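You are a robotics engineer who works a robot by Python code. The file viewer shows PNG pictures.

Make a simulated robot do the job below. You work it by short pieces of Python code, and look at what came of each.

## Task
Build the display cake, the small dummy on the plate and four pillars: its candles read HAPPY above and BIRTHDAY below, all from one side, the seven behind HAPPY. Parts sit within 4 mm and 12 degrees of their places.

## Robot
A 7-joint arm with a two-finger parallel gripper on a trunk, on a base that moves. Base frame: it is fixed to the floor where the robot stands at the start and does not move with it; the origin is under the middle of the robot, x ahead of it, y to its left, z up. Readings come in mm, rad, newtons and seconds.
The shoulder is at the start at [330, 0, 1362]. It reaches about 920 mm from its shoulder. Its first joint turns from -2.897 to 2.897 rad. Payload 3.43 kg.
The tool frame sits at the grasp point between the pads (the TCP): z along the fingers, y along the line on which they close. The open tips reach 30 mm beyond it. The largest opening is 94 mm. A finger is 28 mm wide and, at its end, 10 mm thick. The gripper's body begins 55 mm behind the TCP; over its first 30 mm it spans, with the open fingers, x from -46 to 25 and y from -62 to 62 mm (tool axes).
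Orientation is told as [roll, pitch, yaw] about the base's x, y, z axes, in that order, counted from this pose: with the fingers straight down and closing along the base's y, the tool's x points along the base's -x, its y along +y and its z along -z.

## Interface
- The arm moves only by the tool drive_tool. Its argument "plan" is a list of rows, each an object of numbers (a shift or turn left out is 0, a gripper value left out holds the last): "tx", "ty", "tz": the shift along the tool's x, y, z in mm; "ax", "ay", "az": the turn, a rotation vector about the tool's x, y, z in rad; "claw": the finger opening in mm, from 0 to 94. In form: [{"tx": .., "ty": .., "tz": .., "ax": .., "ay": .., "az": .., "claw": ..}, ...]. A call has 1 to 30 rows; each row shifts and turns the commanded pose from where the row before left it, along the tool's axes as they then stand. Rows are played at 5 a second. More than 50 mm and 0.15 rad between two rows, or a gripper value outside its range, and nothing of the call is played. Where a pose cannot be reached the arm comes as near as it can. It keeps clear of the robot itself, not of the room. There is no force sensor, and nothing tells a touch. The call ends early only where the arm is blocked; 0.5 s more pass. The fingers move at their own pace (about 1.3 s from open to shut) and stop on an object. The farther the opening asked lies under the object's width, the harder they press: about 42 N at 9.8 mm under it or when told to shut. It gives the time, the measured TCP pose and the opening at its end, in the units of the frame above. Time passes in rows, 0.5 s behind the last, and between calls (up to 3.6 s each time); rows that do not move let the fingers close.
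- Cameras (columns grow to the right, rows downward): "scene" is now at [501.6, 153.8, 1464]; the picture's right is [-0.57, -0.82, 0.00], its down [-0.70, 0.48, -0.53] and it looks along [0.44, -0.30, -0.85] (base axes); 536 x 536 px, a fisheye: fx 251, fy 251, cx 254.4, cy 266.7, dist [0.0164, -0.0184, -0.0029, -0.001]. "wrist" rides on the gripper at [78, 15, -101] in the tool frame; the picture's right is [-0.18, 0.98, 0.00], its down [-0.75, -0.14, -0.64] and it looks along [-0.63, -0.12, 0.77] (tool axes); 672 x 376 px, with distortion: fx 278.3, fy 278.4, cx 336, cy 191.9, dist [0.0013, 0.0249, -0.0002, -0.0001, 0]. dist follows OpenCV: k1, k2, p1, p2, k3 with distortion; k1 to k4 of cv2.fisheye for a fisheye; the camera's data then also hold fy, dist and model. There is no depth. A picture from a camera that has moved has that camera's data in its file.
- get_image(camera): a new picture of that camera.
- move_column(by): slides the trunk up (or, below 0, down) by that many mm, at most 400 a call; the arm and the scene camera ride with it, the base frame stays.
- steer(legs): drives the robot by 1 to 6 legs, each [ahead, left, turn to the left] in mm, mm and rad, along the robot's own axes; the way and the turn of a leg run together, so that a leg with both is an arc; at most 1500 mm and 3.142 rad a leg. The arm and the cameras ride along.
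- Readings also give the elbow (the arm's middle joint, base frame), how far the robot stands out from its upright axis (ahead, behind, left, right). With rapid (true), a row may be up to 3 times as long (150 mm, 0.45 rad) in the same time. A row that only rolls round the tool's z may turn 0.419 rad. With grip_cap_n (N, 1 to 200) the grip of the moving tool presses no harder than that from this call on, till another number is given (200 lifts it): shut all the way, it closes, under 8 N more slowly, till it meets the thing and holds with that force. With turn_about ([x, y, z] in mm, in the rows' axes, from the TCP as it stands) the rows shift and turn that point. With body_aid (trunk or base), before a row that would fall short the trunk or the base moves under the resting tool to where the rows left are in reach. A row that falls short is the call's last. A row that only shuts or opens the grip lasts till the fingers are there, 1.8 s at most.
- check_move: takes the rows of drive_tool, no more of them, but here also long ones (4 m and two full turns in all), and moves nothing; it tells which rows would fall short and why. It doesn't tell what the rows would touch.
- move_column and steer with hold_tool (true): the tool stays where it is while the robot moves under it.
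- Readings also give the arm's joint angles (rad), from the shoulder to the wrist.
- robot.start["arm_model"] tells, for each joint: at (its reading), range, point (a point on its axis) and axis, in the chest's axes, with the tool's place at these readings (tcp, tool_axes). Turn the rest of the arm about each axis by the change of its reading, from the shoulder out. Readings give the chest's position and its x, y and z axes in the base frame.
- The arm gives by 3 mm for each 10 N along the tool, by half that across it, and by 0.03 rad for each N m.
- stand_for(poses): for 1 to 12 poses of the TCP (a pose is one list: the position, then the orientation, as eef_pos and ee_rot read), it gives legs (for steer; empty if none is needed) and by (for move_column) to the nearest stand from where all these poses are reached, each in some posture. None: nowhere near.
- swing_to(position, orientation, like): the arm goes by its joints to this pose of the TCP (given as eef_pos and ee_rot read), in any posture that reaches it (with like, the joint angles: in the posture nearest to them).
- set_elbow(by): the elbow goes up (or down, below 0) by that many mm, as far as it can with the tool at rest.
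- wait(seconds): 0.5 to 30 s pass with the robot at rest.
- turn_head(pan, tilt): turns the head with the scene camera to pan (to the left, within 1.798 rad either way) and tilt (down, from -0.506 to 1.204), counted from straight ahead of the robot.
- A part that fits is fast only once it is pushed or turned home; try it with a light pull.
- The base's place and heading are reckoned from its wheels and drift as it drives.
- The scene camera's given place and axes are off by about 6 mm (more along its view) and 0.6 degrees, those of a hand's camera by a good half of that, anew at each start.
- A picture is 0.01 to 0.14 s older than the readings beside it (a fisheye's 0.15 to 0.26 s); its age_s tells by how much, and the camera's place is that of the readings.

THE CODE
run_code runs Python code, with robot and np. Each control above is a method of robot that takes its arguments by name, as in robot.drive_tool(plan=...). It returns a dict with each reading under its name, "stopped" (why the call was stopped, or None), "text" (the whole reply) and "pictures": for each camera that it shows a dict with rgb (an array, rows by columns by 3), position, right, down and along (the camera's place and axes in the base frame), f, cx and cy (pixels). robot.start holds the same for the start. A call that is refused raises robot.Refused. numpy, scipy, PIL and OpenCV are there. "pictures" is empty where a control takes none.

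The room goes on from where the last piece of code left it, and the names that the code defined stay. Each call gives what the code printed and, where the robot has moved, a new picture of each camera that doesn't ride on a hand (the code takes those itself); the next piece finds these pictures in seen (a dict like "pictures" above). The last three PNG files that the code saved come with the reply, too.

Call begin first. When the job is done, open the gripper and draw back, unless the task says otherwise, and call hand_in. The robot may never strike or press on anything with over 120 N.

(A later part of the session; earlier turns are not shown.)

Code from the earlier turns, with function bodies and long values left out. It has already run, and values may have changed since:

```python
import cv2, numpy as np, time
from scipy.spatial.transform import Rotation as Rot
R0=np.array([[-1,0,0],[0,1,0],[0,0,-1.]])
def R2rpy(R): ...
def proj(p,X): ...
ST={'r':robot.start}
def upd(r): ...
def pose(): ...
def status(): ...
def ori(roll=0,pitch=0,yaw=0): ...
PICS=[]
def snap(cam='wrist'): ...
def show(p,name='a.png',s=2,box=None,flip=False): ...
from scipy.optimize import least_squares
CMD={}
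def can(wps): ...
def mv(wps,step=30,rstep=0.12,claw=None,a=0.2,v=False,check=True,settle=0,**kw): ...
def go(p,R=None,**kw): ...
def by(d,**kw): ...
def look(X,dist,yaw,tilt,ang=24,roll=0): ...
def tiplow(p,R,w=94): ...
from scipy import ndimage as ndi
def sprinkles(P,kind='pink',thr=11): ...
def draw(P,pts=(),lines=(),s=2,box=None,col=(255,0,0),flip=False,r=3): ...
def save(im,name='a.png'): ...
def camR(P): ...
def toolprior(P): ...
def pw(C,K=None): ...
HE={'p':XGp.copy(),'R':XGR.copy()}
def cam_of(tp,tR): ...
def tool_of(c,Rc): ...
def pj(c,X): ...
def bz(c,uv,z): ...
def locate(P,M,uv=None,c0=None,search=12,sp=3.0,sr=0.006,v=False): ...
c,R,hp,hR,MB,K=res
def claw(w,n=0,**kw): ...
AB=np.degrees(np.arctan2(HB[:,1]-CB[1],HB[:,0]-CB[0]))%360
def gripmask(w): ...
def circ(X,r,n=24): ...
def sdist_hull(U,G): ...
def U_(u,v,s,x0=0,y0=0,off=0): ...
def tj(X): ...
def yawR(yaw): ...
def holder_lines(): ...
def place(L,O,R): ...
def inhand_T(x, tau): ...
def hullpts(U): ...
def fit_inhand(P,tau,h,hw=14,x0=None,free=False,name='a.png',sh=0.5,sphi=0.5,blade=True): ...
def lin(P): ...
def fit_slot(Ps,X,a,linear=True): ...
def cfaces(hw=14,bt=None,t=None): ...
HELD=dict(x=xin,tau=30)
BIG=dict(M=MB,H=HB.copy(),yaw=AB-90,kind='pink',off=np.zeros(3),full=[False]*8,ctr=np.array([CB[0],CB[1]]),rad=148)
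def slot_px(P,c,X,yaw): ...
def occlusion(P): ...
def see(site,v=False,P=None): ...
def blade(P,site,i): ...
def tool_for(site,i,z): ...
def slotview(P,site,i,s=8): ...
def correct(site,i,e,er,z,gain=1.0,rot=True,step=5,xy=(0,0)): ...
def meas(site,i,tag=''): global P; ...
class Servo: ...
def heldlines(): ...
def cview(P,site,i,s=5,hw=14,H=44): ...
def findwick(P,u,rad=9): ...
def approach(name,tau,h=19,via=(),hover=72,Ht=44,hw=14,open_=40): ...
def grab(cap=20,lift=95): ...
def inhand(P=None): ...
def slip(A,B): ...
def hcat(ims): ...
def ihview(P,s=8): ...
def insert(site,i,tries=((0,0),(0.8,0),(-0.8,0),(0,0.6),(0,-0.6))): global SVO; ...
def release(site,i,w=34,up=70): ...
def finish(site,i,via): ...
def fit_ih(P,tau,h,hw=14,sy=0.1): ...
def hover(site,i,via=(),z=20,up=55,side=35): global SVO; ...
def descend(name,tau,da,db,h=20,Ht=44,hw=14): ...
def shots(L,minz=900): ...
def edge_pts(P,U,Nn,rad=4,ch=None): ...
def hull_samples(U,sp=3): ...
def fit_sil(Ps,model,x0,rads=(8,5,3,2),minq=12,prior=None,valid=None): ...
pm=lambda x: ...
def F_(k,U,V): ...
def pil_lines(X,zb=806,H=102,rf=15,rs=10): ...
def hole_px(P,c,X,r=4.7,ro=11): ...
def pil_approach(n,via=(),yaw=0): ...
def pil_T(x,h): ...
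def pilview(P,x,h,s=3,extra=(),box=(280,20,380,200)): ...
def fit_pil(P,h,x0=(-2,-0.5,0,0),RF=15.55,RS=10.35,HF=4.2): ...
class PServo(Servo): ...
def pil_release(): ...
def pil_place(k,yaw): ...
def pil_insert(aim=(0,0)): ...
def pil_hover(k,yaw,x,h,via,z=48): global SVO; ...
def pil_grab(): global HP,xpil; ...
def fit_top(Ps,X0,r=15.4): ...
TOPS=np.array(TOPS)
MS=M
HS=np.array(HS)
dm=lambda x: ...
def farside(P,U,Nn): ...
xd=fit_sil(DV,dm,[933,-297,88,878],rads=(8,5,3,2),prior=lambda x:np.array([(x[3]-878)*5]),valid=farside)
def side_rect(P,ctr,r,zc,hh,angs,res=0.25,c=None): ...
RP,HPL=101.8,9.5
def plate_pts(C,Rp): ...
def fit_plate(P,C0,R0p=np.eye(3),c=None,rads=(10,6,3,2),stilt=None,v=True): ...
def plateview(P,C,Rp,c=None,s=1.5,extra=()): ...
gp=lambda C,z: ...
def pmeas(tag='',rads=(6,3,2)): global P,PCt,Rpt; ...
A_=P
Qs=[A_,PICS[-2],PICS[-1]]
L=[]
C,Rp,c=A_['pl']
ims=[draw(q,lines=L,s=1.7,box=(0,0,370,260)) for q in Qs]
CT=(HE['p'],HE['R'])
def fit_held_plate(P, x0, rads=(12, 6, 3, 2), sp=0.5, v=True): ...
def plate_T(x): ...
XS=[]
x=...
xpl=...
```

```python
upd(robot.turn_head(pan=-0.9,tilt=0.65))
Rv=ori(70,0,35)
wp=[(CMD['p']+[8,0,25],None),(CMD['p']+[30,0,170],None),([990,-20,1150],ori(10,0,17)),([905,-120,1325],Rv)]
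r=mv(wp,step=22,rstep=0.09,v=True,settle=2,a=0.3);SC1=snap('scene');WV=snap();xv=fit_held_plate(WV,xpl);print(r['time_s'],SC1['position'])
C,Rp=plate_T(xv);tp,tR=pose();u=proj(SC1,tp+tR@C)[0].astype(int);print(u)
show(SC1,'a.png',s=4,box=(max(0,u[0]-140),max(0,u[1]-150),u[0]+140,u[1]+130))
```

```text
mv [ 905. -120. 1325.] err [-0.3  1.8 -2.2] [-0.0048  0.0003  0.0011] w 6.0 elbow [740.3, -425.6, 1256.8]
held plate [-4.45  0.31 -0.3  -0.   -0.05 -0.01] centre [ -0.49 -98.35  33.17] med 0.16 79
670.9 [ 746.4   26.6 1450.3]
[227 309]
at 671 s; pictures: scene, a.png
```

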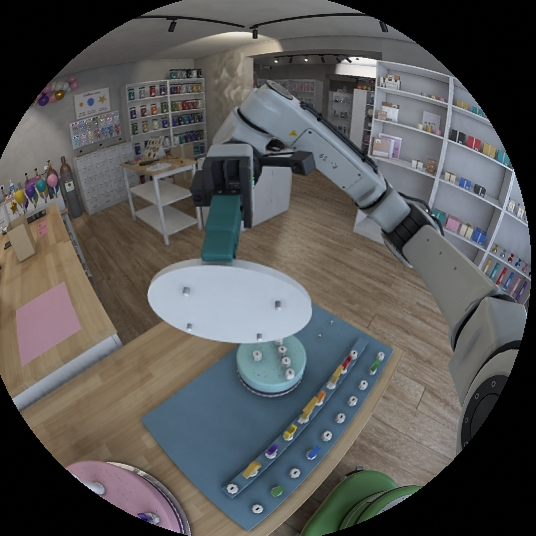

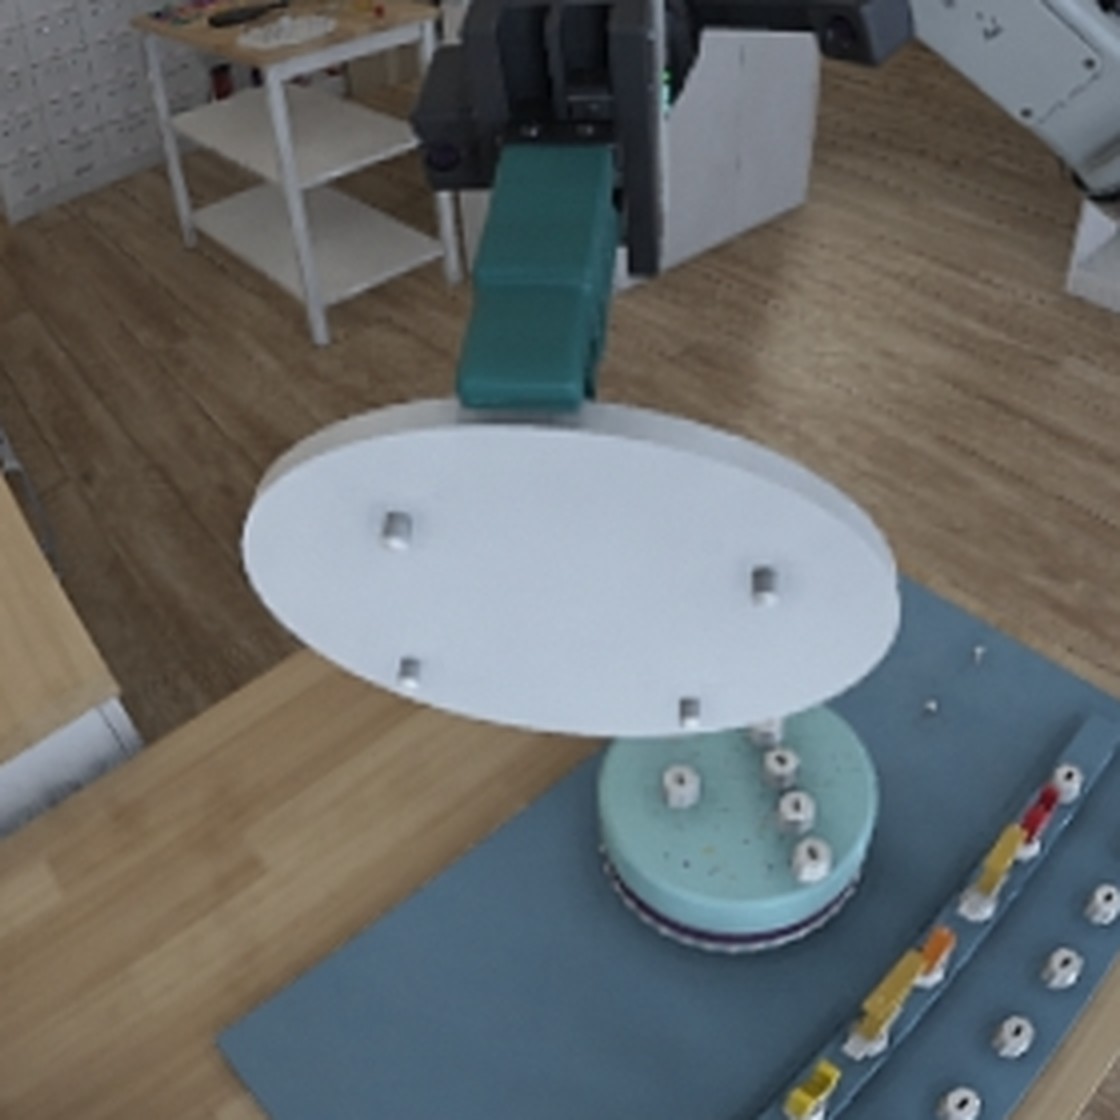

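```python
Rv=ori(92,0,42);print(can([([915,-135,1440],Rv)]))
r=go([915,-135,1440],Rv,step=22,rstep=0.09,v=True,settle=2,a=0.3);SC2=snap('scene');WV2=snap();xv2=fit_held_plate(WV2,xv);print(r['time_s'])
C,Rp=plate_T(xv2);tp,tR=pose();u=proj(SC2,tp+tR@C)[0].astype(int);BX2=(u[0]-125,u[1]-140,u[0]+125,u[1]+110);print(BX2)
show(SC2,'a.png',s=5,box=BX2)
```

```text
(True, 'every row is in reach')
mv [ 915. -135. 1440.] err [-2.4 -0.3  2.4] [-0.0028 -0.0039  0.002 ] w 6.0 elbow [846.2, -300.5, 1161.5]
held plate [-4.24  0.6  -0.22 -0.   -0.06  0.01] centre [ -0.35 -98.38  32.83] med 0.2 79
673.2
(np.int64(98), np.int64(85), np.int64(348), np.int64(335))
at 673 s; pictures: scene, a.png
```

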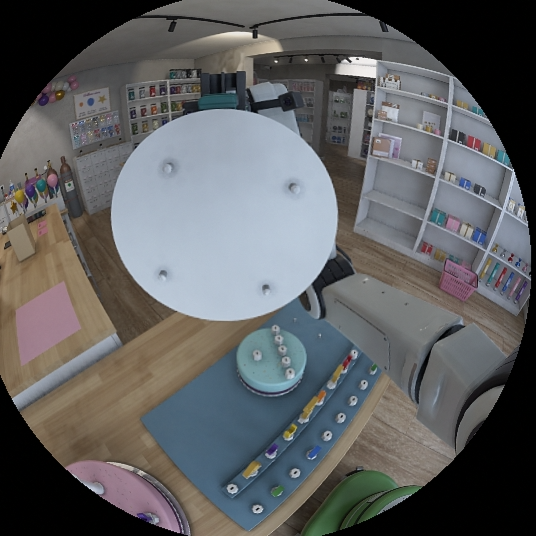

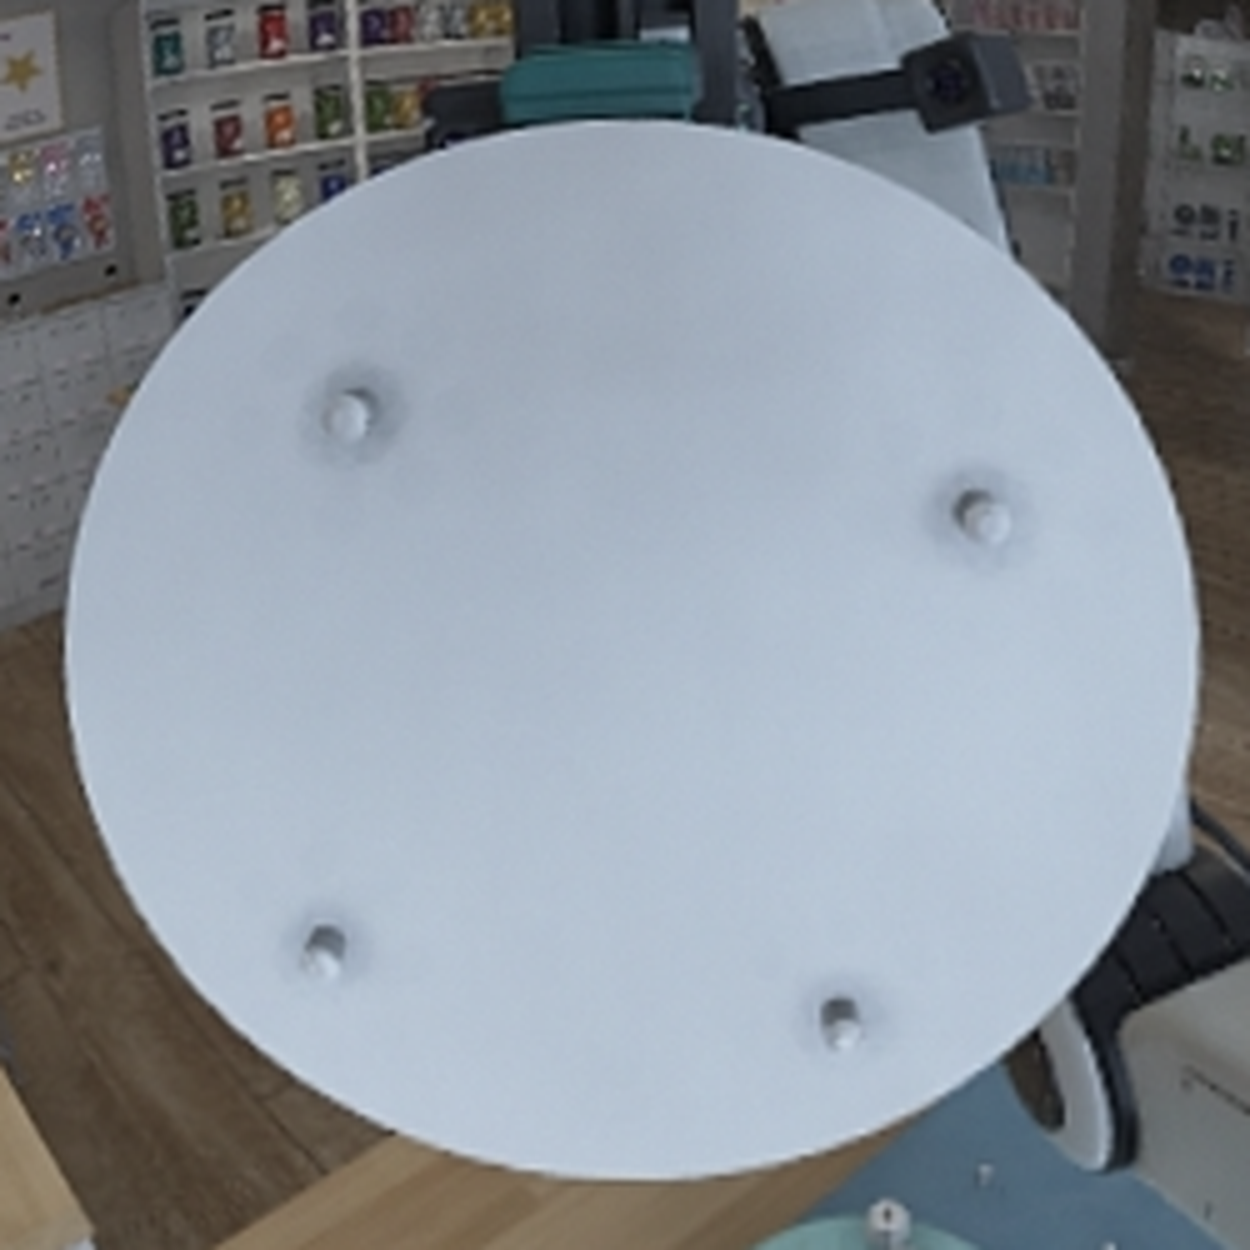

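```python
def pf(C):
    r=np.hypot(C[...,0],C[...,1]);th=np.arctan2(r,C[...,2]);k=[0.0164,-0.0184,-0.0029,-0.001];td=th*(1+k[0]*th**2+k[1]*th**4+k[2]*th**6+k[3]*th**8)
    return np.stack([251*td*C[...,0]/r+254.4,251*td*C[...,1]/r+266.7],-1)
FL=11.5
def feet(psi,z,r=70.71): a=np.radians(psi+45+90*np.arange(4));return np.c_[r*np.cos(a),r*np.sin(a),[z]*4]
def scfit(SC,WV,xv,picks,fing,psi0=0):
    tp,tR=toolprior(WV);c0=(tR.T@(SC['position']-tp),tR.T@camR(SC));C,Rp=plate_T(xv)
    Cm=lambda x:(c0[0]+x[:3],Rot.from_rotvec(np.radians(x[3:6])).as_matrix()@c0[1])
    pr=lambda x,X:pf((X-Cm(x)[0])@Cm(x)[1]);x=np.r_[np.zeros(6),psi0,70.71]
    picks=np.array(picks,float)
    for rad in (10,5,2.5,2):
        U,Nn=hull_samples(pr(x,plate_pts(C,Rp)),5);E,q=edge_pts(SC,U,Nn,rad);E=E[q>15]
        def f(x):
            e=sdist_hull(pr(x,plate_pts(C,Rp)),E);e=e/np.sqrt(np.sqrt(1+(e/0.5)**2))
            F=pr(x,feet(x[6],-HPL-FL,x[7])@Rp.T+C);d=np.array([F[np.linalg.norm(F-p,axis=1).argmin()]-p for p in picks])
            G=pr(x,np.array([[0,8.4,29.]]))[0];ex=pr(x,np.array([[1,8.4,29.]]))[0]-G
            return np.r_[e/0.6,d.ravel()/0.35,(G-fing)@ex/np.linalg.norm(ex)/0.35,x[:3]/6,x[3:6]/0.5]
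        s=least_squares(f,x);x=s.x
    sd=np.sqrt(np.diag(np.linalg.inv(s.jac.T@s.jac)));print(x.round(2),'sd psi',sd[6].round(2),'res',s.fun[-15:-6].round(1))
    L=[pr(x,circ([0,0,-HPL],RP,90)@Rp.T+C)]+[pr(x,circ(f_,3.8)@Rp.T+C) for z in (-HPL,-HPL-FL) for f_ in feet(x[6],z,x[7])]+[pr(x,np.array([[-14,3.4,30],[14,3.4,30],[14,13.4,30],[-14,13.4,30],[-14,3.4,30.]]))]
    return x,L
B5=lambda u,v:U_(u,v,5,BX2[0],BX2[1])
best=None
x2,L2=scfit(SC2,WV2,xv2,[B5(347,418),B5(988,523),B5(323,962),B5(844,1035)],B5(598,97),-4)
B4=lambda u,v:U_(u,v,4,87,159)
x1,L1=scfit(SC1,WV,xv,[B4(396,540),B4(764,596),B4(408,680),B4(690,722)],B4(519,394),-4)
ims=[]
for p in [B5(347,418),B5(988,523),B5(323,962),B5(844,1035),B5(598,97)]:
    p=p.astype(int);w=12 if len(ims)<4 else 26;ims.append(draw(SC2,lines=L2,s=12,box=(p[0]-w,p[1]-14,p[0]+w,p[1]+12)))
save(hcat(ims))
```

```text
[ 0.64 -1.29  3.3   0.69 -0.04 -0.06 11.82 69.28] sd psi 0.2 res [ 1.2  1.9 -1.6  1.7 -2.2  4.1  0.4  2.6  0. ]
[ 0.91 -1.14  7.18  0.67  0.11 -0.3  12.1  70.91] sd psi 0.29 res [-2.2  5.6  0.4  5.8 -1.1  6.6 -1.3  5.4  0.2]
at 673 s; pictures: a.png
```

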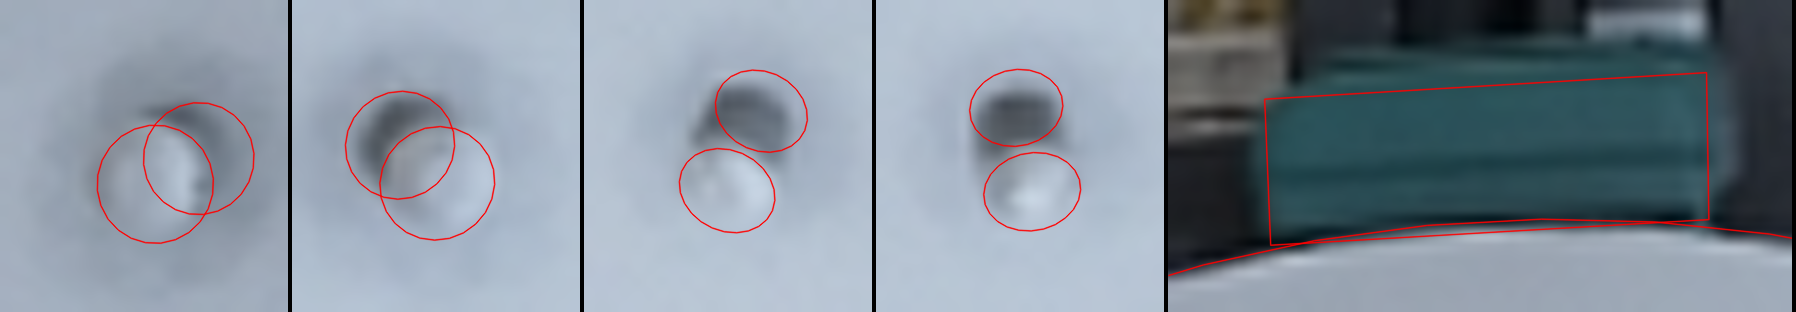

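```python
PSI=11.9
TC=TOPS.mean(0);d=TOPS[:,:2]-TC[:2];an=np.degrees(np.arctan2(d[:,1],d[:,0]));AZ=np.mean((an+45)%90-45+0)%90;AZ=np.mean(an%90);print(TC,an%90,AZ)
def plate_tool(x,k,z):
    """tool pose (map frame) for the plate level, its feet tips z mm over the pillar tops"""
    C,Rp=plate_T(x);Rw=Rot.from_euler('z',AZ-45-PSI+90*k,degrees=True).as_matrix();R=Rw@Rp.T
    return np.array([TC[0],TC[1],996+z+FL+HPL])-R@C,R
xs=xv2.copy();xs[0]=-5
for k in (0,1,2):
    p,R=plate_tool(xs,k,3);c=cam_of(p,R);U=pj(c,MB);ok=(U[:,0]>8)&(U[:,0]<664)&(U[:,1]>8)&(U[:,1]<368)&(((MB-c[0])@c[1])[:,2]>30)
    ok[ok]&=~gripmask(6)[U[ok,1].astype(int),U[ok,0].astype(int)]
    for z in (1011,1020):
        X=c[0]+(MB-c[0])*((z-c[0][2])/(MB[:,2]-c[0][2]))[:,None];ok&=np.linalg.norm(X[:,:2]-TC[:2],axis=1)>105
    print(k,p.round(),np.degrees(R2rpy(R)).round(1),ok.sum(),MB[ok,:2].std(0).round() if ok.sum() else '')
for k,yw in ((1,50),(2,90)):
    p,R=plate_tool(xs,k,45);p=p-BIG['off']
    wp=[([960,-100,1300],ori(60,0,42)),([990,30,1150],ori(0,0,yw)),(p+[60,-110,40],R),(p,R),(p-[0,0,58],R)];print(k,can(wp))
```

```text
[928.76463712 321.43518726 995.97925979] [40.22677607 40.26093018 39.9070771  40.14575474] 40.13513452466251
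0 [ 958.  418. 1045.] [ -5.   -0.6 -17. ] 18 [29. 19.]
1 [ 832.  350. 1045.] [-5.  -0.6 73. ] 21 [23. 25.]
2 [ 900.  225. 1045.] [ -5.   -0.6 163. ] 12 [28. 18.]
1 (True, 'every row is in reach')
2 (True, 'every row is in reach')
at 673 s; pictures: scene
```

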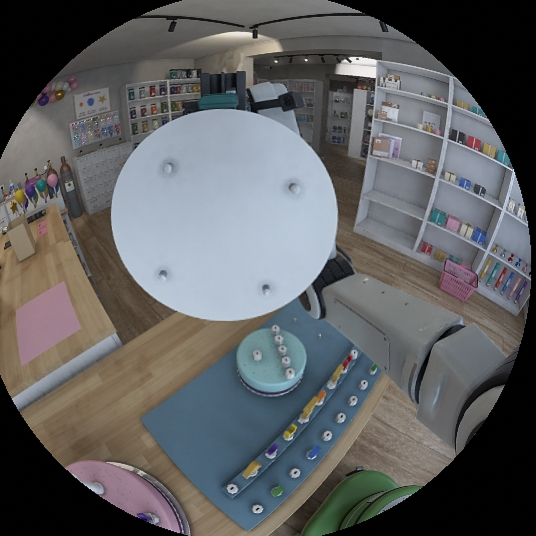

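```python
upd(robot.turn_head(pan=0.3,tilt=1.0))
def see2(site,P,st=0.0018,sy=0.004,search=6):
    c0=cam_of(*toolprior(P));c0=(c0[0]+site['off'],c0[1]);S=sprinkles(P,site['kind']);z=np.median(site['M'][:,2])
    X=bz(c0,S[:,:2],z);S=S[(np.linalg.norm(X[:,:2]-site['ctr'],axis=1)<site['rad'])];P['spr']=S
    c,ok,j,rms=locate(P,site['M'],c0=c0,search=search,sp=1.5,sr=0.002);X=site['M'][j[ok]];U=S[ok,:2];P['used']=U
    C=lambda x:(c[0]+x[:3],Rot.from_rotvec(x[3:]/200).as_matrix()@c[1])
    s=least_squares(lambda x:np.r_[((pj(C(x),X)-U)/0.22).ravel(),Rot.from_matrix(C(x)[1]@c0[1].T).as_rotvec()/[st,st,sy],(C(x)[0]-c0[0])/[2,2,0.8]],np.zeros(6),loss='soft_l1');c=C(s.x)
    P['cam']=c;P['tool']=tool_of(*c);P['n']=int(ok.sum());P['rms']=rms;P['d']=c[0]-c0[0];return P
class PlServo:
    def __init__(s,x,k): s.x=x;s.k=k;s.B=[];s.RB=[]
    def meas(s,tag='',free=True):
        P=snap();s.P=P;s.x=fit_held_plate(P,s.x,rads=(10,5,3,2),v=False);see2(BIG,P);tp,tR=P['tool'];C,Rp=plate_T(s.x);s.C=tp+tR@C;s.R=tR@Rp
        if free: s.B.append(tp-CMD['p']);s.RB.append(Rot.from_matrix(tR@CMD['R'].T).as_rotvec())
        F=feet(PSI,-HPL-FL)@s.R.T+s.C;s.E=np.array([F[np.linalg.norm(F-t,axis=1).argmin()]-t for t in TOPS]);s.F=F
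        print(tag,'t',ST['r']['time_s'],'droop',s.x[:3].round(2),'n',P['n'],'d',P['d'].round(1),'tool lag',(tp-CMD['p']-np.mean(s.B[-6:],0)).round(1),'feet',s.E.round(1).tolist());return s.E
    def to(s,z,dxy=(0,0),step=5,x=None):
        p,R=plate_tool(s.x if x is None else x,s.k,z);p=p+[*dxy,0]-np.mean(s.B[-6:],0);R=Rot.from_rotvec(-np.mean(s.RB[-6:],0)).as_matrix()@R
        go(p,R,step=step,rstep=0.02,a=0,check=False,settle=1)
    def view(s,sc=1.5):
        c=s.P['cam'];ex=[pj(c,circ(t,15.2)) for t in TOPS]+[pj(c,circ([t[0],t[1],896],15.2)) for t in TOPS]
        return draw(plateview(s.P,s.C,s.R,c,1,ex) if False else s.P,pts=s.P['used'],r=6,lines=ex,s=sc,box=(0,0,672,260))
p,R=plate_tool(xs,1,30);p=p-BIG['off']
wp=[([960,-100,1300],ori(60,0,42)),([990,30,1150],ori(0,0,50)),(p+[60,-110,55],R),(p+[0,0,25],R),(p,R)]
r=mv(wp,step=24,rstep=0.09,v=True,settle=1,a=0.3)
PS=PlServo(xs,1);PS.meas('hover');save(PS.view(2))
```

```text
mv [ 829.2  353.2 1072.4] err [ 0.3   0.52 -0.24] [ 0.0043 -0.0011  0.0013] w 6.0 elbow [926.7, 33.1, 1289.7]
hover t 683.9 droop [-4.67  0.54 -0.23] n 18 d [-0.3  0.5  0.7] tool lag [0. 0. 0.] feet [[0.6, 2.1, 32.0], [-0.6, 2.4, 31.3], [0.3, 1.7, 31.2], [-0.0, 2.4, 30.6]]
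at 684 s; pictures: scene, a.png
```

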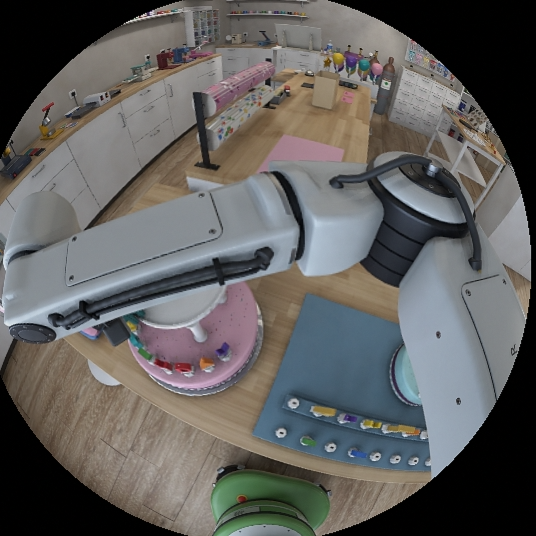

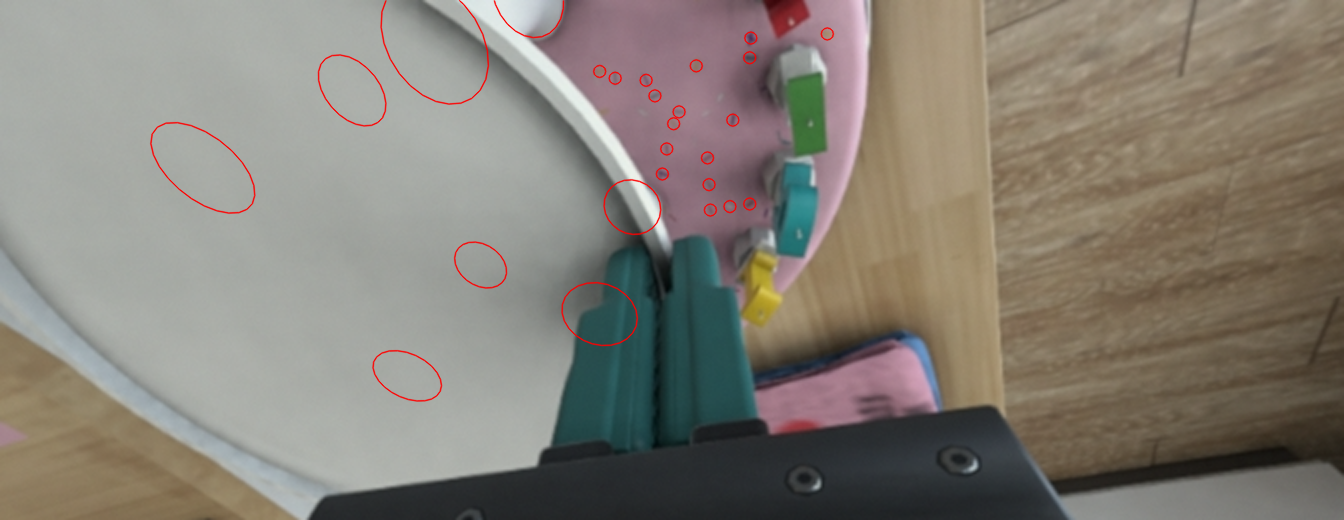

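```python
for z in (16,9,4):
    PS.to(z);PS.meas('z%d'%z)
x0=PS.x.copy()
for z in (-2.5,-5.5,-8.5):
    PS.to(z,step=2,x=x0);PS.meas('z%.1f'%z,False)
    if abs(PS.x[0]-x0[0])>0.7 or abs(PS.x[1]-x0[1])>0.7 or PS.E[:,2].mean()-z>1.8: print('contact');break
save(PS.view(1.5))
```

```text
z16 t 684.8 droop [-4.07 -6.85 -1.16] n 20 d [-1.   0.6  0.9] tool lag [ 0.1 -0.5 -0. ] feet [[1.1, 3.6, 25.6], [2.3, 4.4, 13.4], [0.8, 1.4, 21.7], [2.8, 2.6, 9.5]]
z9 t 686.6 droop [-4.83  0.37 -0.28] n 16 d [-0.4  0.1 -0.3] tool lag [-0.3 -0.1 -0.2] feet [[-1.1, -6.4, -0.4], [-4.0, -5.3, 11.5], [-1.0, -4.6, 3.5], [-3.1, -3.0, 15.5]]
z4 t 688.3 droop [-4.88  0.52 -0.28] n 18 d [-0.2  0.1  0. ] tool lag [-0.2  0.3  0.1] feet [[-0.1, 1.0, 3.8], [-0.5, 1.2, 4.3], [-0.3, -0.2, 4.0], [0.0, 0.4, 4.5]]
z-2.5 t 689.4 droop [-4.92  0.47 -0.29] n 18 d [-0.6 -0.3  0.3] tool lag [ 0.9 -0.6  0.3] feet [[1.1, 0.1, -2.6], [0.7, 0.2, -2.3], [0.8, -1.1, -2.4], [1.2, -0.6, -2.0]]
z-5.5 t 690.1 droop [-4.96  0.41 -0.28] n 16 d [-0.6  0.8 -0. ] tool lag [ 0.8 -0.3  0.1] feet [[1.1, 0.2, -5.8], [0.6, 0.3, -5.6], [0.8, -0.9, -5.6], [1.1, -0.3, -5.3]]
z-8.5 t 690.8 droop [-4.97  0.38 -0.28] n 16 d [-0.4 -0.5  0.2] tool lag [-0.1  0.3 -0.3] feet [[0.1, 0.9, -9.1], [-0.3, 1.0, -9.0], [-0.2, -0.3, -8.9], [0.2, 0.3, -8.7]]
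at 691 s; pictures: scene, a.png
```

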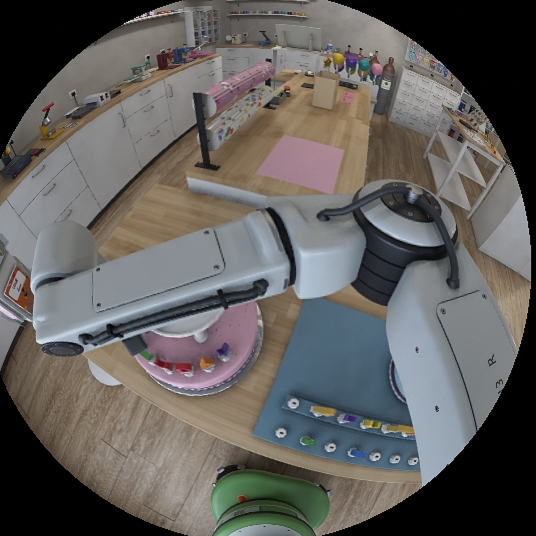

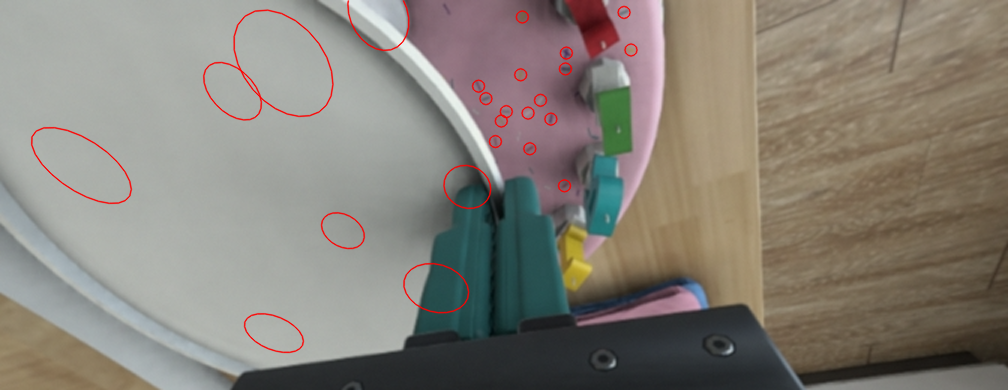

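```python
x0=PS.x.copy()
for z in (-11,-12.3):
    PS.to(z,step=2,x=x0);PS.meas('z%.1f'%z,False)
    if abs(PS.x[0]-x0[0])>0.5: print('resting');break
save(PS.view(1.5))
```

```text
z-11.0 t 691.5 droop [-5.    0.42 -0.24] n 16 d [-1.  -0.   0.5] tool lag [ 0.6  0.  -0. ] feet [[0.8, 0.7, -11.4], [0.3, 0.8, -11.3], [0.5, -0.4, -11.1], [0.8, 0.2, -11.0]]
z-12.3 t 692.0 droop [-4.98  0.51 -0.24] n 17 d [-0.7  0.3  0.3] tool lag [0.8 0.5 0.7] feet [[1.1, 1.0, -11.8], [0.6, 1.2, -11.5], [0.8, -0.0, -11.7], [1.1, 0.5, -11.3]]
at 692 s; pictures: scene, a.png
```

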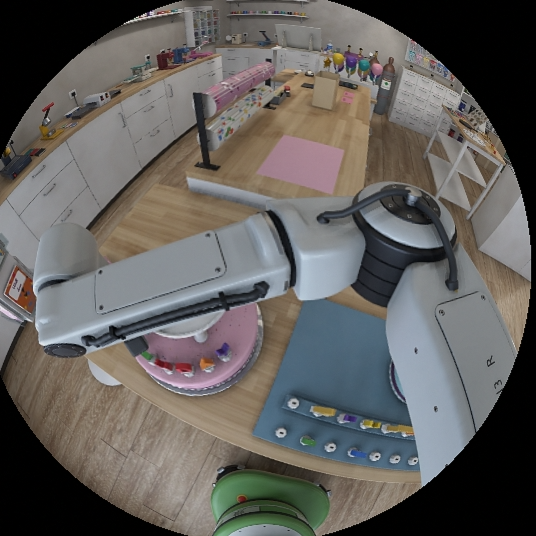

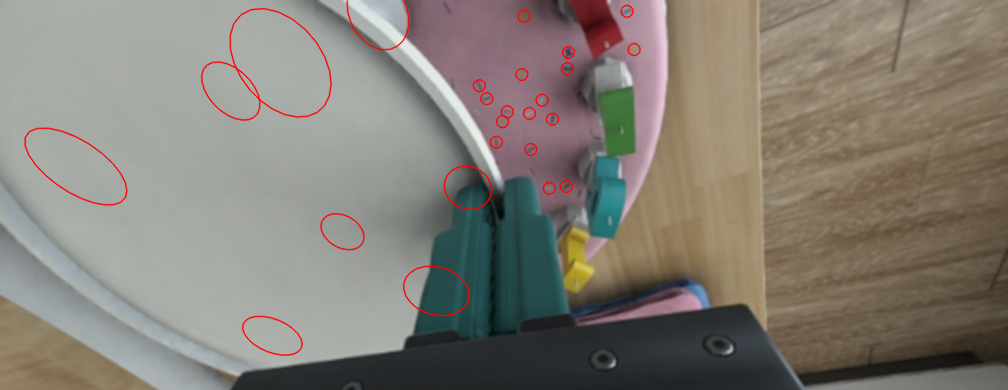

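```python
print(claw(20,2));by([0,0,25],step=6,a=0);by([0,0,50],step=20)
claw(94)
PP=shots([(60,0,250,(928,322,1005)),(10,0,250,(928,322,1005))],minz=1060)
for P in PP:
    try: see2(BIG,P);print('n',P['n'],P['d'].round(1))
    except Exception as e: c=cam_of(*toolprior(P));P['cam']=(c[0]+BIG['off'],c[1]);print('no sprinkles')
    C,Rp=fit_plate(P,np.array([TC[0],TC[1],1005.5]),rads=(6,3,2));P['pl']=(C,Rp)
print(TC)
save(hcat([plateview(P,*P['pl'],s=1.4) for P in PP]))
```

```text
20.1
60 0 [ 911.  306. 1133.] 1103 elbow [941.9, -36.4, 1298.0]
10 0 [ 905.  325. 1133.] 1103 elbow [939.0, -14.8, 1296.5]
no sprinkles
plate [ 930.71  321.55 1005.65] tilt [0.01 0.28] med 0.19 104
no sprinkles
plate [ 932.4   318.45 1001.97] tilt [-0.28 -2.24] med 0.25 104
[928.76463712 321.43518726 995.97925979]
at 701 s; pictures: scene, a.png
```

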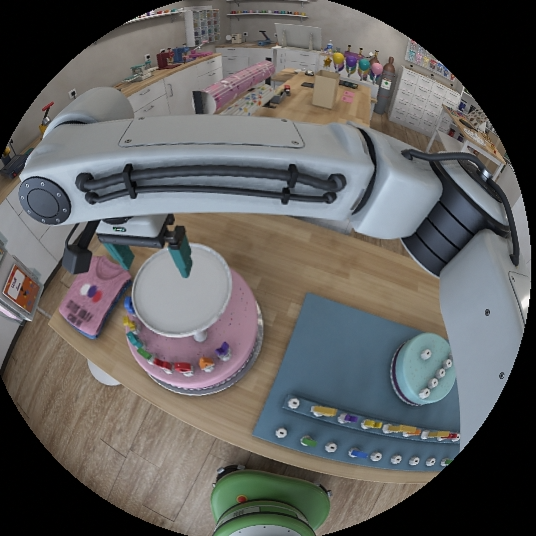

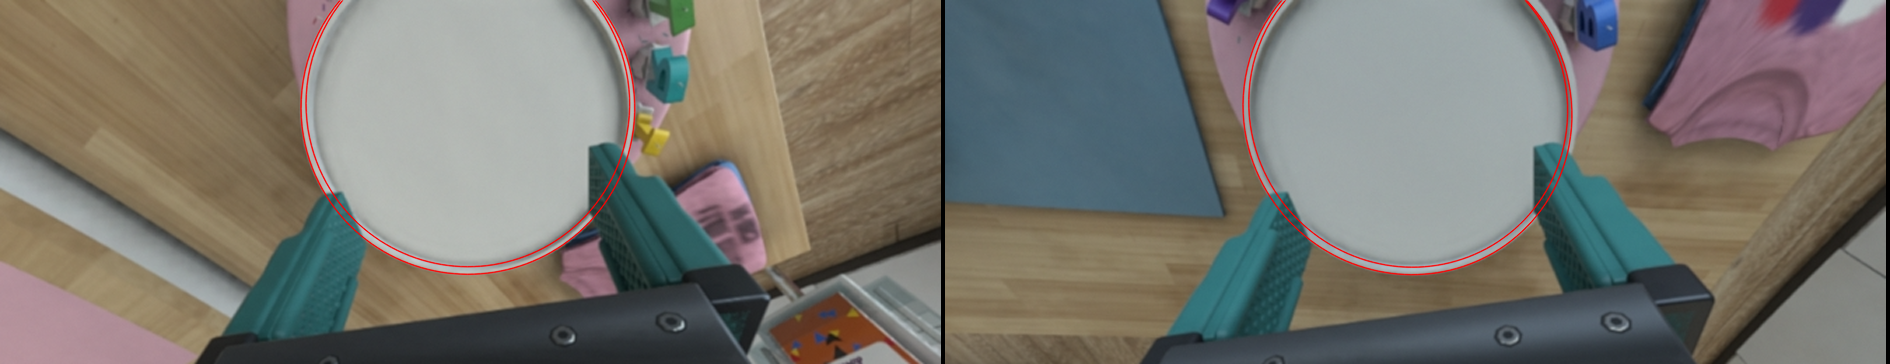

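```python
p,R=look([928,322,975],345,88,55,ang=24);print(p,tiplow(p,R),cam_of(p,R)[0])
wp=[([950,200,1140],ori(0,-15,60)),(p+[0,0,90],R),(p,R)];print(can(wp))
mv(wp,v=True,settle=2,a=0.3);P=snap();SIDE=P
try: see2(BIG,P);print(P['n'],P['d'].round(1))
except Exception as e: c=cam_of(*toolprior(P));P['cam']=(c[0]+BIG['off'],c[1]);print('no sprinkles')
C,Rp=fit_plate(P,np.array([TC[0]+1,TC[1],1005.5]),rads=(4,2),stilt=0.2);c=P['cam']
L=[pj(c,circ([t[0],t[1],z],15.2)) for t in TOPS for z in (896,996)]+[pj(c,circ([TC[0],TC[1],z],RP,90)) for z in (996,1005.5)]
save(np.vstack([draw(P,s=4,box=(200,30,480,190),flip=True),draw(P,lines=L,s=4,box=(200,30,480,190),flip=True)]))
```

```text
[ 905.53255926  112.00419635 1047.96051479] 1011.3578488347042 [ 884.66069217  -20.60143033 1045.64636285]
(True, 'every row is in reach')
mv [ 905.5  112.  1048. ] err [-0.23  1.2  -0.26] [-0.     -0.0029  0.004 ] w 94.2 elbow [829.8, -372.5, 1271.1]
20 [-2.1 -0.4 -0.1]
plate [ 937.37  339.21 1001.04] tilt [-0.76  0.4 ] med 0.53 149
at 706 s; pictures: scene, a.png
```

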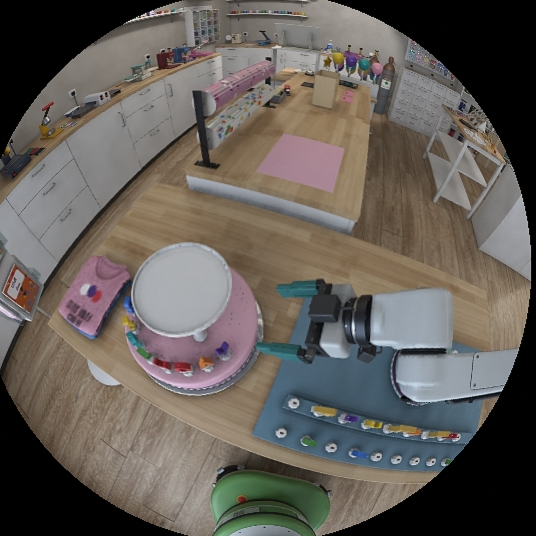

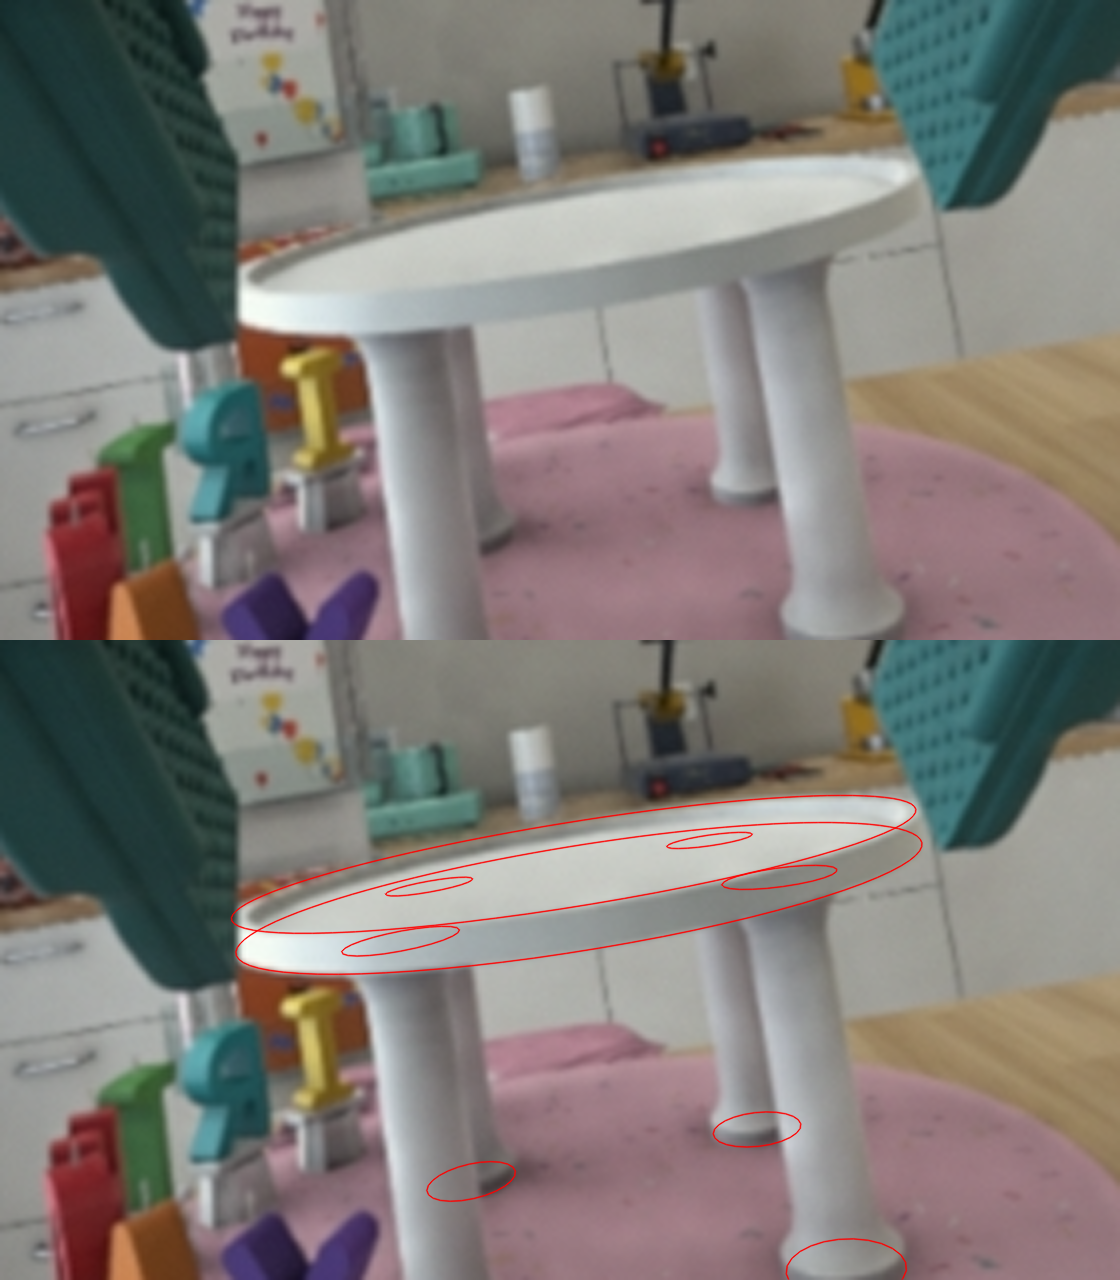

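```python
BIG['off']=np.array([2.1,-2.7,0.2])
HS[:,2]=894.7;rowd=(HS[4]-HS[0]);rowd[2]=0;rowd/=np.linalg.norm(rowd);FRONT=np.degrees(np.arctan2(rowd[1],rowd[0]))-90+360;print(FRONT)
fv=np.array([np.cos(np.radians(FRONT)),np.sin(np.radians(FRONT)),0]);DC=np.array([*(HS[2]-27.85*fv)[:2],877.7]);print(DC,xd)
SMALL=dict(M=MS,H=HS.copy(),yaw=np.full(6,FRONT-90),kind='teal',off=np.zeros(3),full=[False]*6,ctr=DC[:2],rad=88)
_spr=sprinkles
def sprinkles(P,kind='pink',thr=None): return _spr(P,kind,thr or (11 if kind=='pink' else 9))
HELD.clear();HELD['x']=None
Rd=ori(0,0,FRONT-90);dp=lambda z:HS[2]*[1,1,0]+[0,0,z+30]-0.4*Rd[:,1]
wp=[(CMD['p']+[10,-40,50],None),([980,-120,1060],ori(0,-15,100)),(dp(960),Rd)];print(can(wp))
mv(wp,claw=42,a=0.3,v=True);go(dp(915),Rd,step=15,settle=1,a=0.3)
P=see(SMALL,True);tp,tR=P['tool'];print((tp-CMD['p']).round(2),np.degrees(Rot.from_matrix(tR@Rd.T).as_rotvec()).round(2))
def dview(P,s=1.5): c=P['cam'];return draw(P,pts=P['spr'],r=6,lines=[pj(c,l) for h in HS for l in place(holder_lines(),h,yawR(FRONT-90)) if ((h-c[0])@c[1])[2]>60 and pj(c,h)[1]>-60],s=s,box=(0,0,672,260))
save(dview(P,2))
```

```text
230.1617597668175
[ 939.92495898 -289.04682037  877.7       ] [ 939.72023661 -289.01976822   93.06296565  877.08752684]
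(True, 'every row is in reach')
mv [ 922.3 -310.1  990. ] err [-0.44 -0.98  0.9 ] [0.0018 0.0037 0.0007] w 42.0 elbow [636.0, -465.4, 1314.0]
see n 25 rms 0.14 slots [(1, [-0.13, -0.14]), (2, [-0.03, -0.19]), (3, [-0.16, -0.02]), (5, [-0.13, -0.36])] d [ 0.2 -0.3 -0. ]
[-0.28  1.2  -0.71] [0.17 0.26 0.03]
at 712 s; pictures: scene, a.png
```

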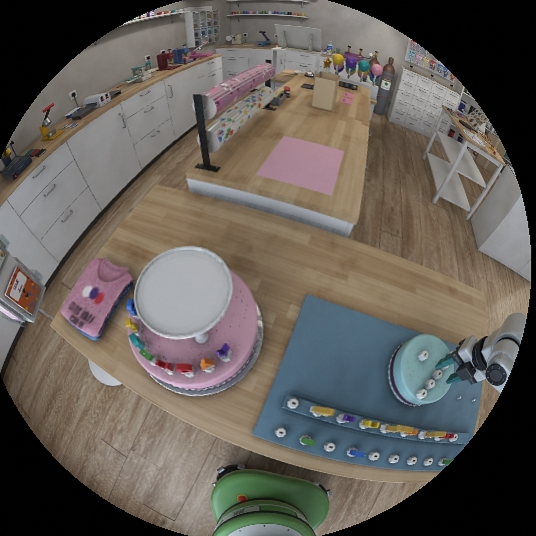

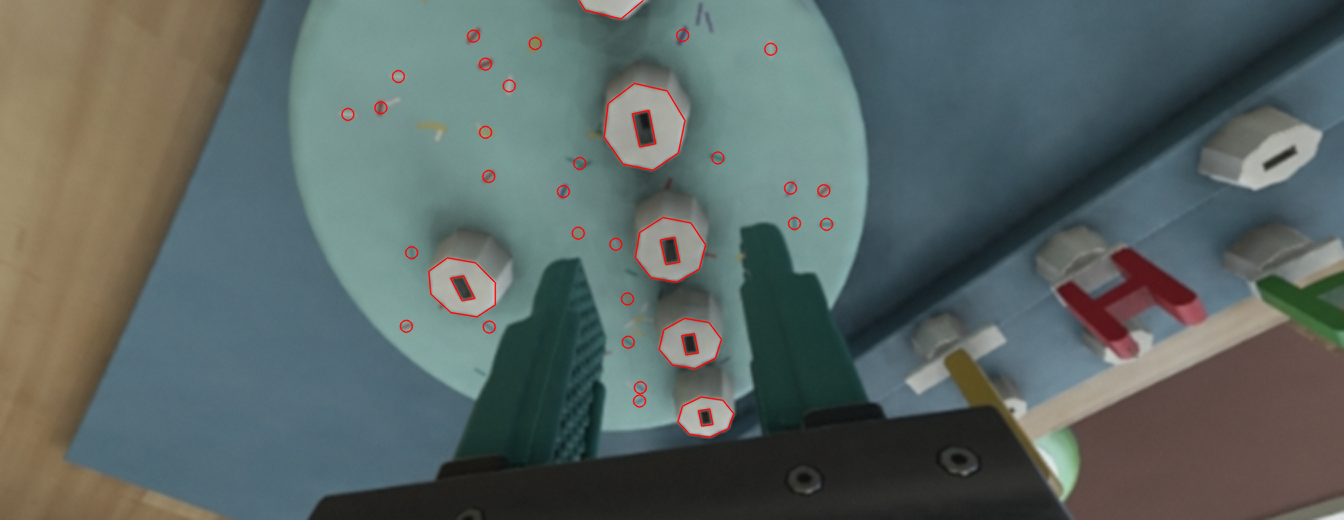

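```python
def see_free(site,P,c0,v=True):
    P['occ']=occlusion(P);S=sprinkles(P,site['kind']);z=np.median(site['M'][:,2]);X=bz(c0,S[:,:2],z);S=S[np.linalg.norm(X[:,:2]-site['ctr'],axis=1)<site['rad']];P['spr']=S
    c,ok,j,rms=locate(P,site['M'],c0=c0,search=10,sp=6,sr=0.04);X=site['M'][j[ok]];U=S[ok,:2];Wt=np.full(len(X),1/0.22);n=0
    for i,Hh in enumerate(site['H']):
        u=None if site['full'][i] else slot_px(P,c,Hh,site['yaw'][i])
        if u is not None: X=np.vstack([X,Hh]);U=np.vstack([U,u]);Wt=np.r_[Wt,1/0.15];n+=1
    C=lambda x:(c[0]+x[:3],Rot.from_rotvec(x[3:]/200).as_matrix()@c[1])
    s=least_squares(lambda x:((pj(C(x),X)-U)*Wt[:,None]).ravel(),np.zeros(6),loss='soft_l1');c=C(s.x);P['cam']=c;P['tool']=tool_of(*c);tp,tR=P['tool']
    if v: print('n',ok.sum(),n,'rms',round(rms,2),'tips in dummy',(Rd.T@(tp+tR@[0,0.4,30]-HS[2])).round(2),'rot',np.degrees(Rot.from_matrix(Rd.T@tR).as_rotvec()).round(2),'w',P['w'])
    return P
b=tp-CMD['p'];go(dp(881.3)-b,Rd,step=8,a=0,settle=1);P=snap();see_free(SMALL,P,cam_of(dp(881.3),Rd))
print(claw(0,3,grip_cap_n=200));c=P['cam'];P=snap();see_free(SMALL,P,c);D0=P
for dz in (3,5):
    by([0,0,dz],step=1.5,a=0,check=False,settle=2);c=P['cam'];P=snap();see_free(SMALL,P,c)
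upd(robot.wait(seconds=3));c=P['cam'];P=snap();see_free(SMALL,P,c);save(hcat([dview(D0,1.4),dview(P,1.4)]))
```

```text
n 19 3 rms 0.17 tips in dummy [ 0.42  0.28 12.14] rot [-0.06 -0.28 -0.01] w 42.0
17.8
n 20 2 rms 0.1 tips in dummy [ 0.52 -0.16 12.6 ] rot [ 0.06 -0.28 -0.04] w 17.8
n 21 2 rms 0.12 tips in dummy [ 0.51 -0.16 12.61] rot [ 0.07 -0.24 -0.02] w 17.8
n 20 2 rms 0.1 tips in dummy [ 0.54 -0.15 12.59] rot [ 0.04 -0.3  -0.04] w 17.8
n 21 2 rms 0.11 tips in dummy [ 0.51 -0.15 12.61] rot [ 0.06 -0.26 -0.02] w 17.8
at 721 s; pictures: scene, a.png
```

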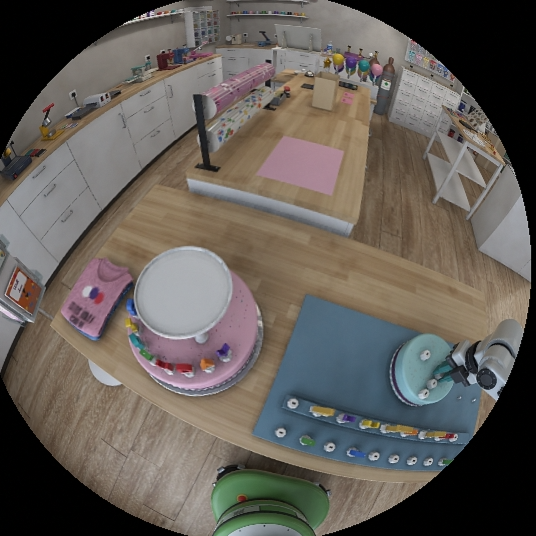

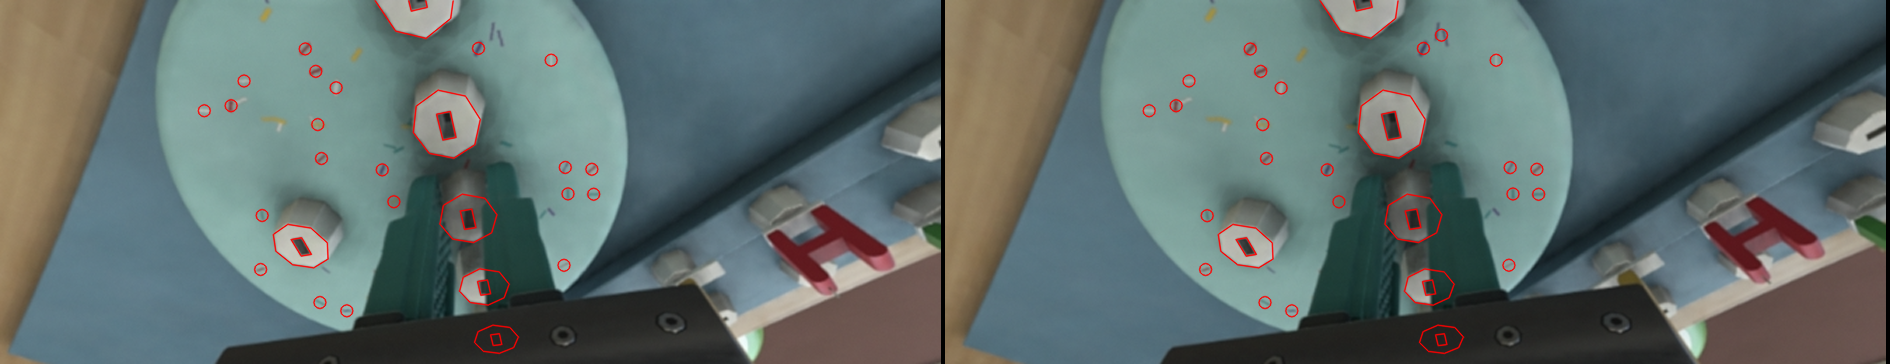

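```python
DA=np.mean(AB[[0,7]])-FRONT;RD=Rot.from_euler('z',DA,degrees=True).as_matrix();PCEN=np.array([929.1,321.6,0]);RISE=194.5
def dummy_tool(P,z):
    tp,tR=P['tool'];return RD@(tp-DC*[1,1,0])+PCEN+[0,0,RISE+z]-BIG['off'],RD@tR
DH=P;p,R=dummy_tool(DH,25);print(p,np.degrees(R2rpy(R)))
wp=[(CMD['p']+[10,0,110],None),([1010,-200,1140],ori(0,0,125)),([1030,-50,1145],ori(0,0,110)),([960,180,1145],R),(p+[0,0,15],R),(p,R)];print(can(wp))
r=mv(wp,step=22,rstep=0.08,v=True,settle=2,a=0.3);P=snap();see_free(SMALL,P,DH['cam']);SC=snap('scene');print(toolprior(P)[0]-CMD['p']);status()
show(SC,'a.png',s=5,box=(90,190,290,400))
```

```text
[ 899.71376654  326.05043253 1131.39017171] [-0.06096841 -0.25813002 84.99524766]
(True, 'every row is in reach')
mv [ 899.7  326.1 1131.4] err [ 0.89 -0.15 -0.19] [0.0005 0.     0.0016] w 17.8 elbow [932.5, -12.9, 1387.3]
n 20 2 rms 0.12 tips in dummy [ 0.49 -0.18 12.56] rot [ 0.04 -0.28 -0.03] w 17.8
[ 0.65944886  0.42613964 -0.90049159]
t 730.4 pos [900.6, 325.9, 1131.2] rot [-0.001, -0.005, 1.485] w 17.8 q [-0.124, 1.775, -1.698, 1.876, 1.726, -1.386, 0.492] elbow [932.5, -12.9, 1387.3] chest [577.6, -96.6, 1318.6] base [243.3, -94.7, 0.003]
at 730 s; pictures: scene, a.png
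```

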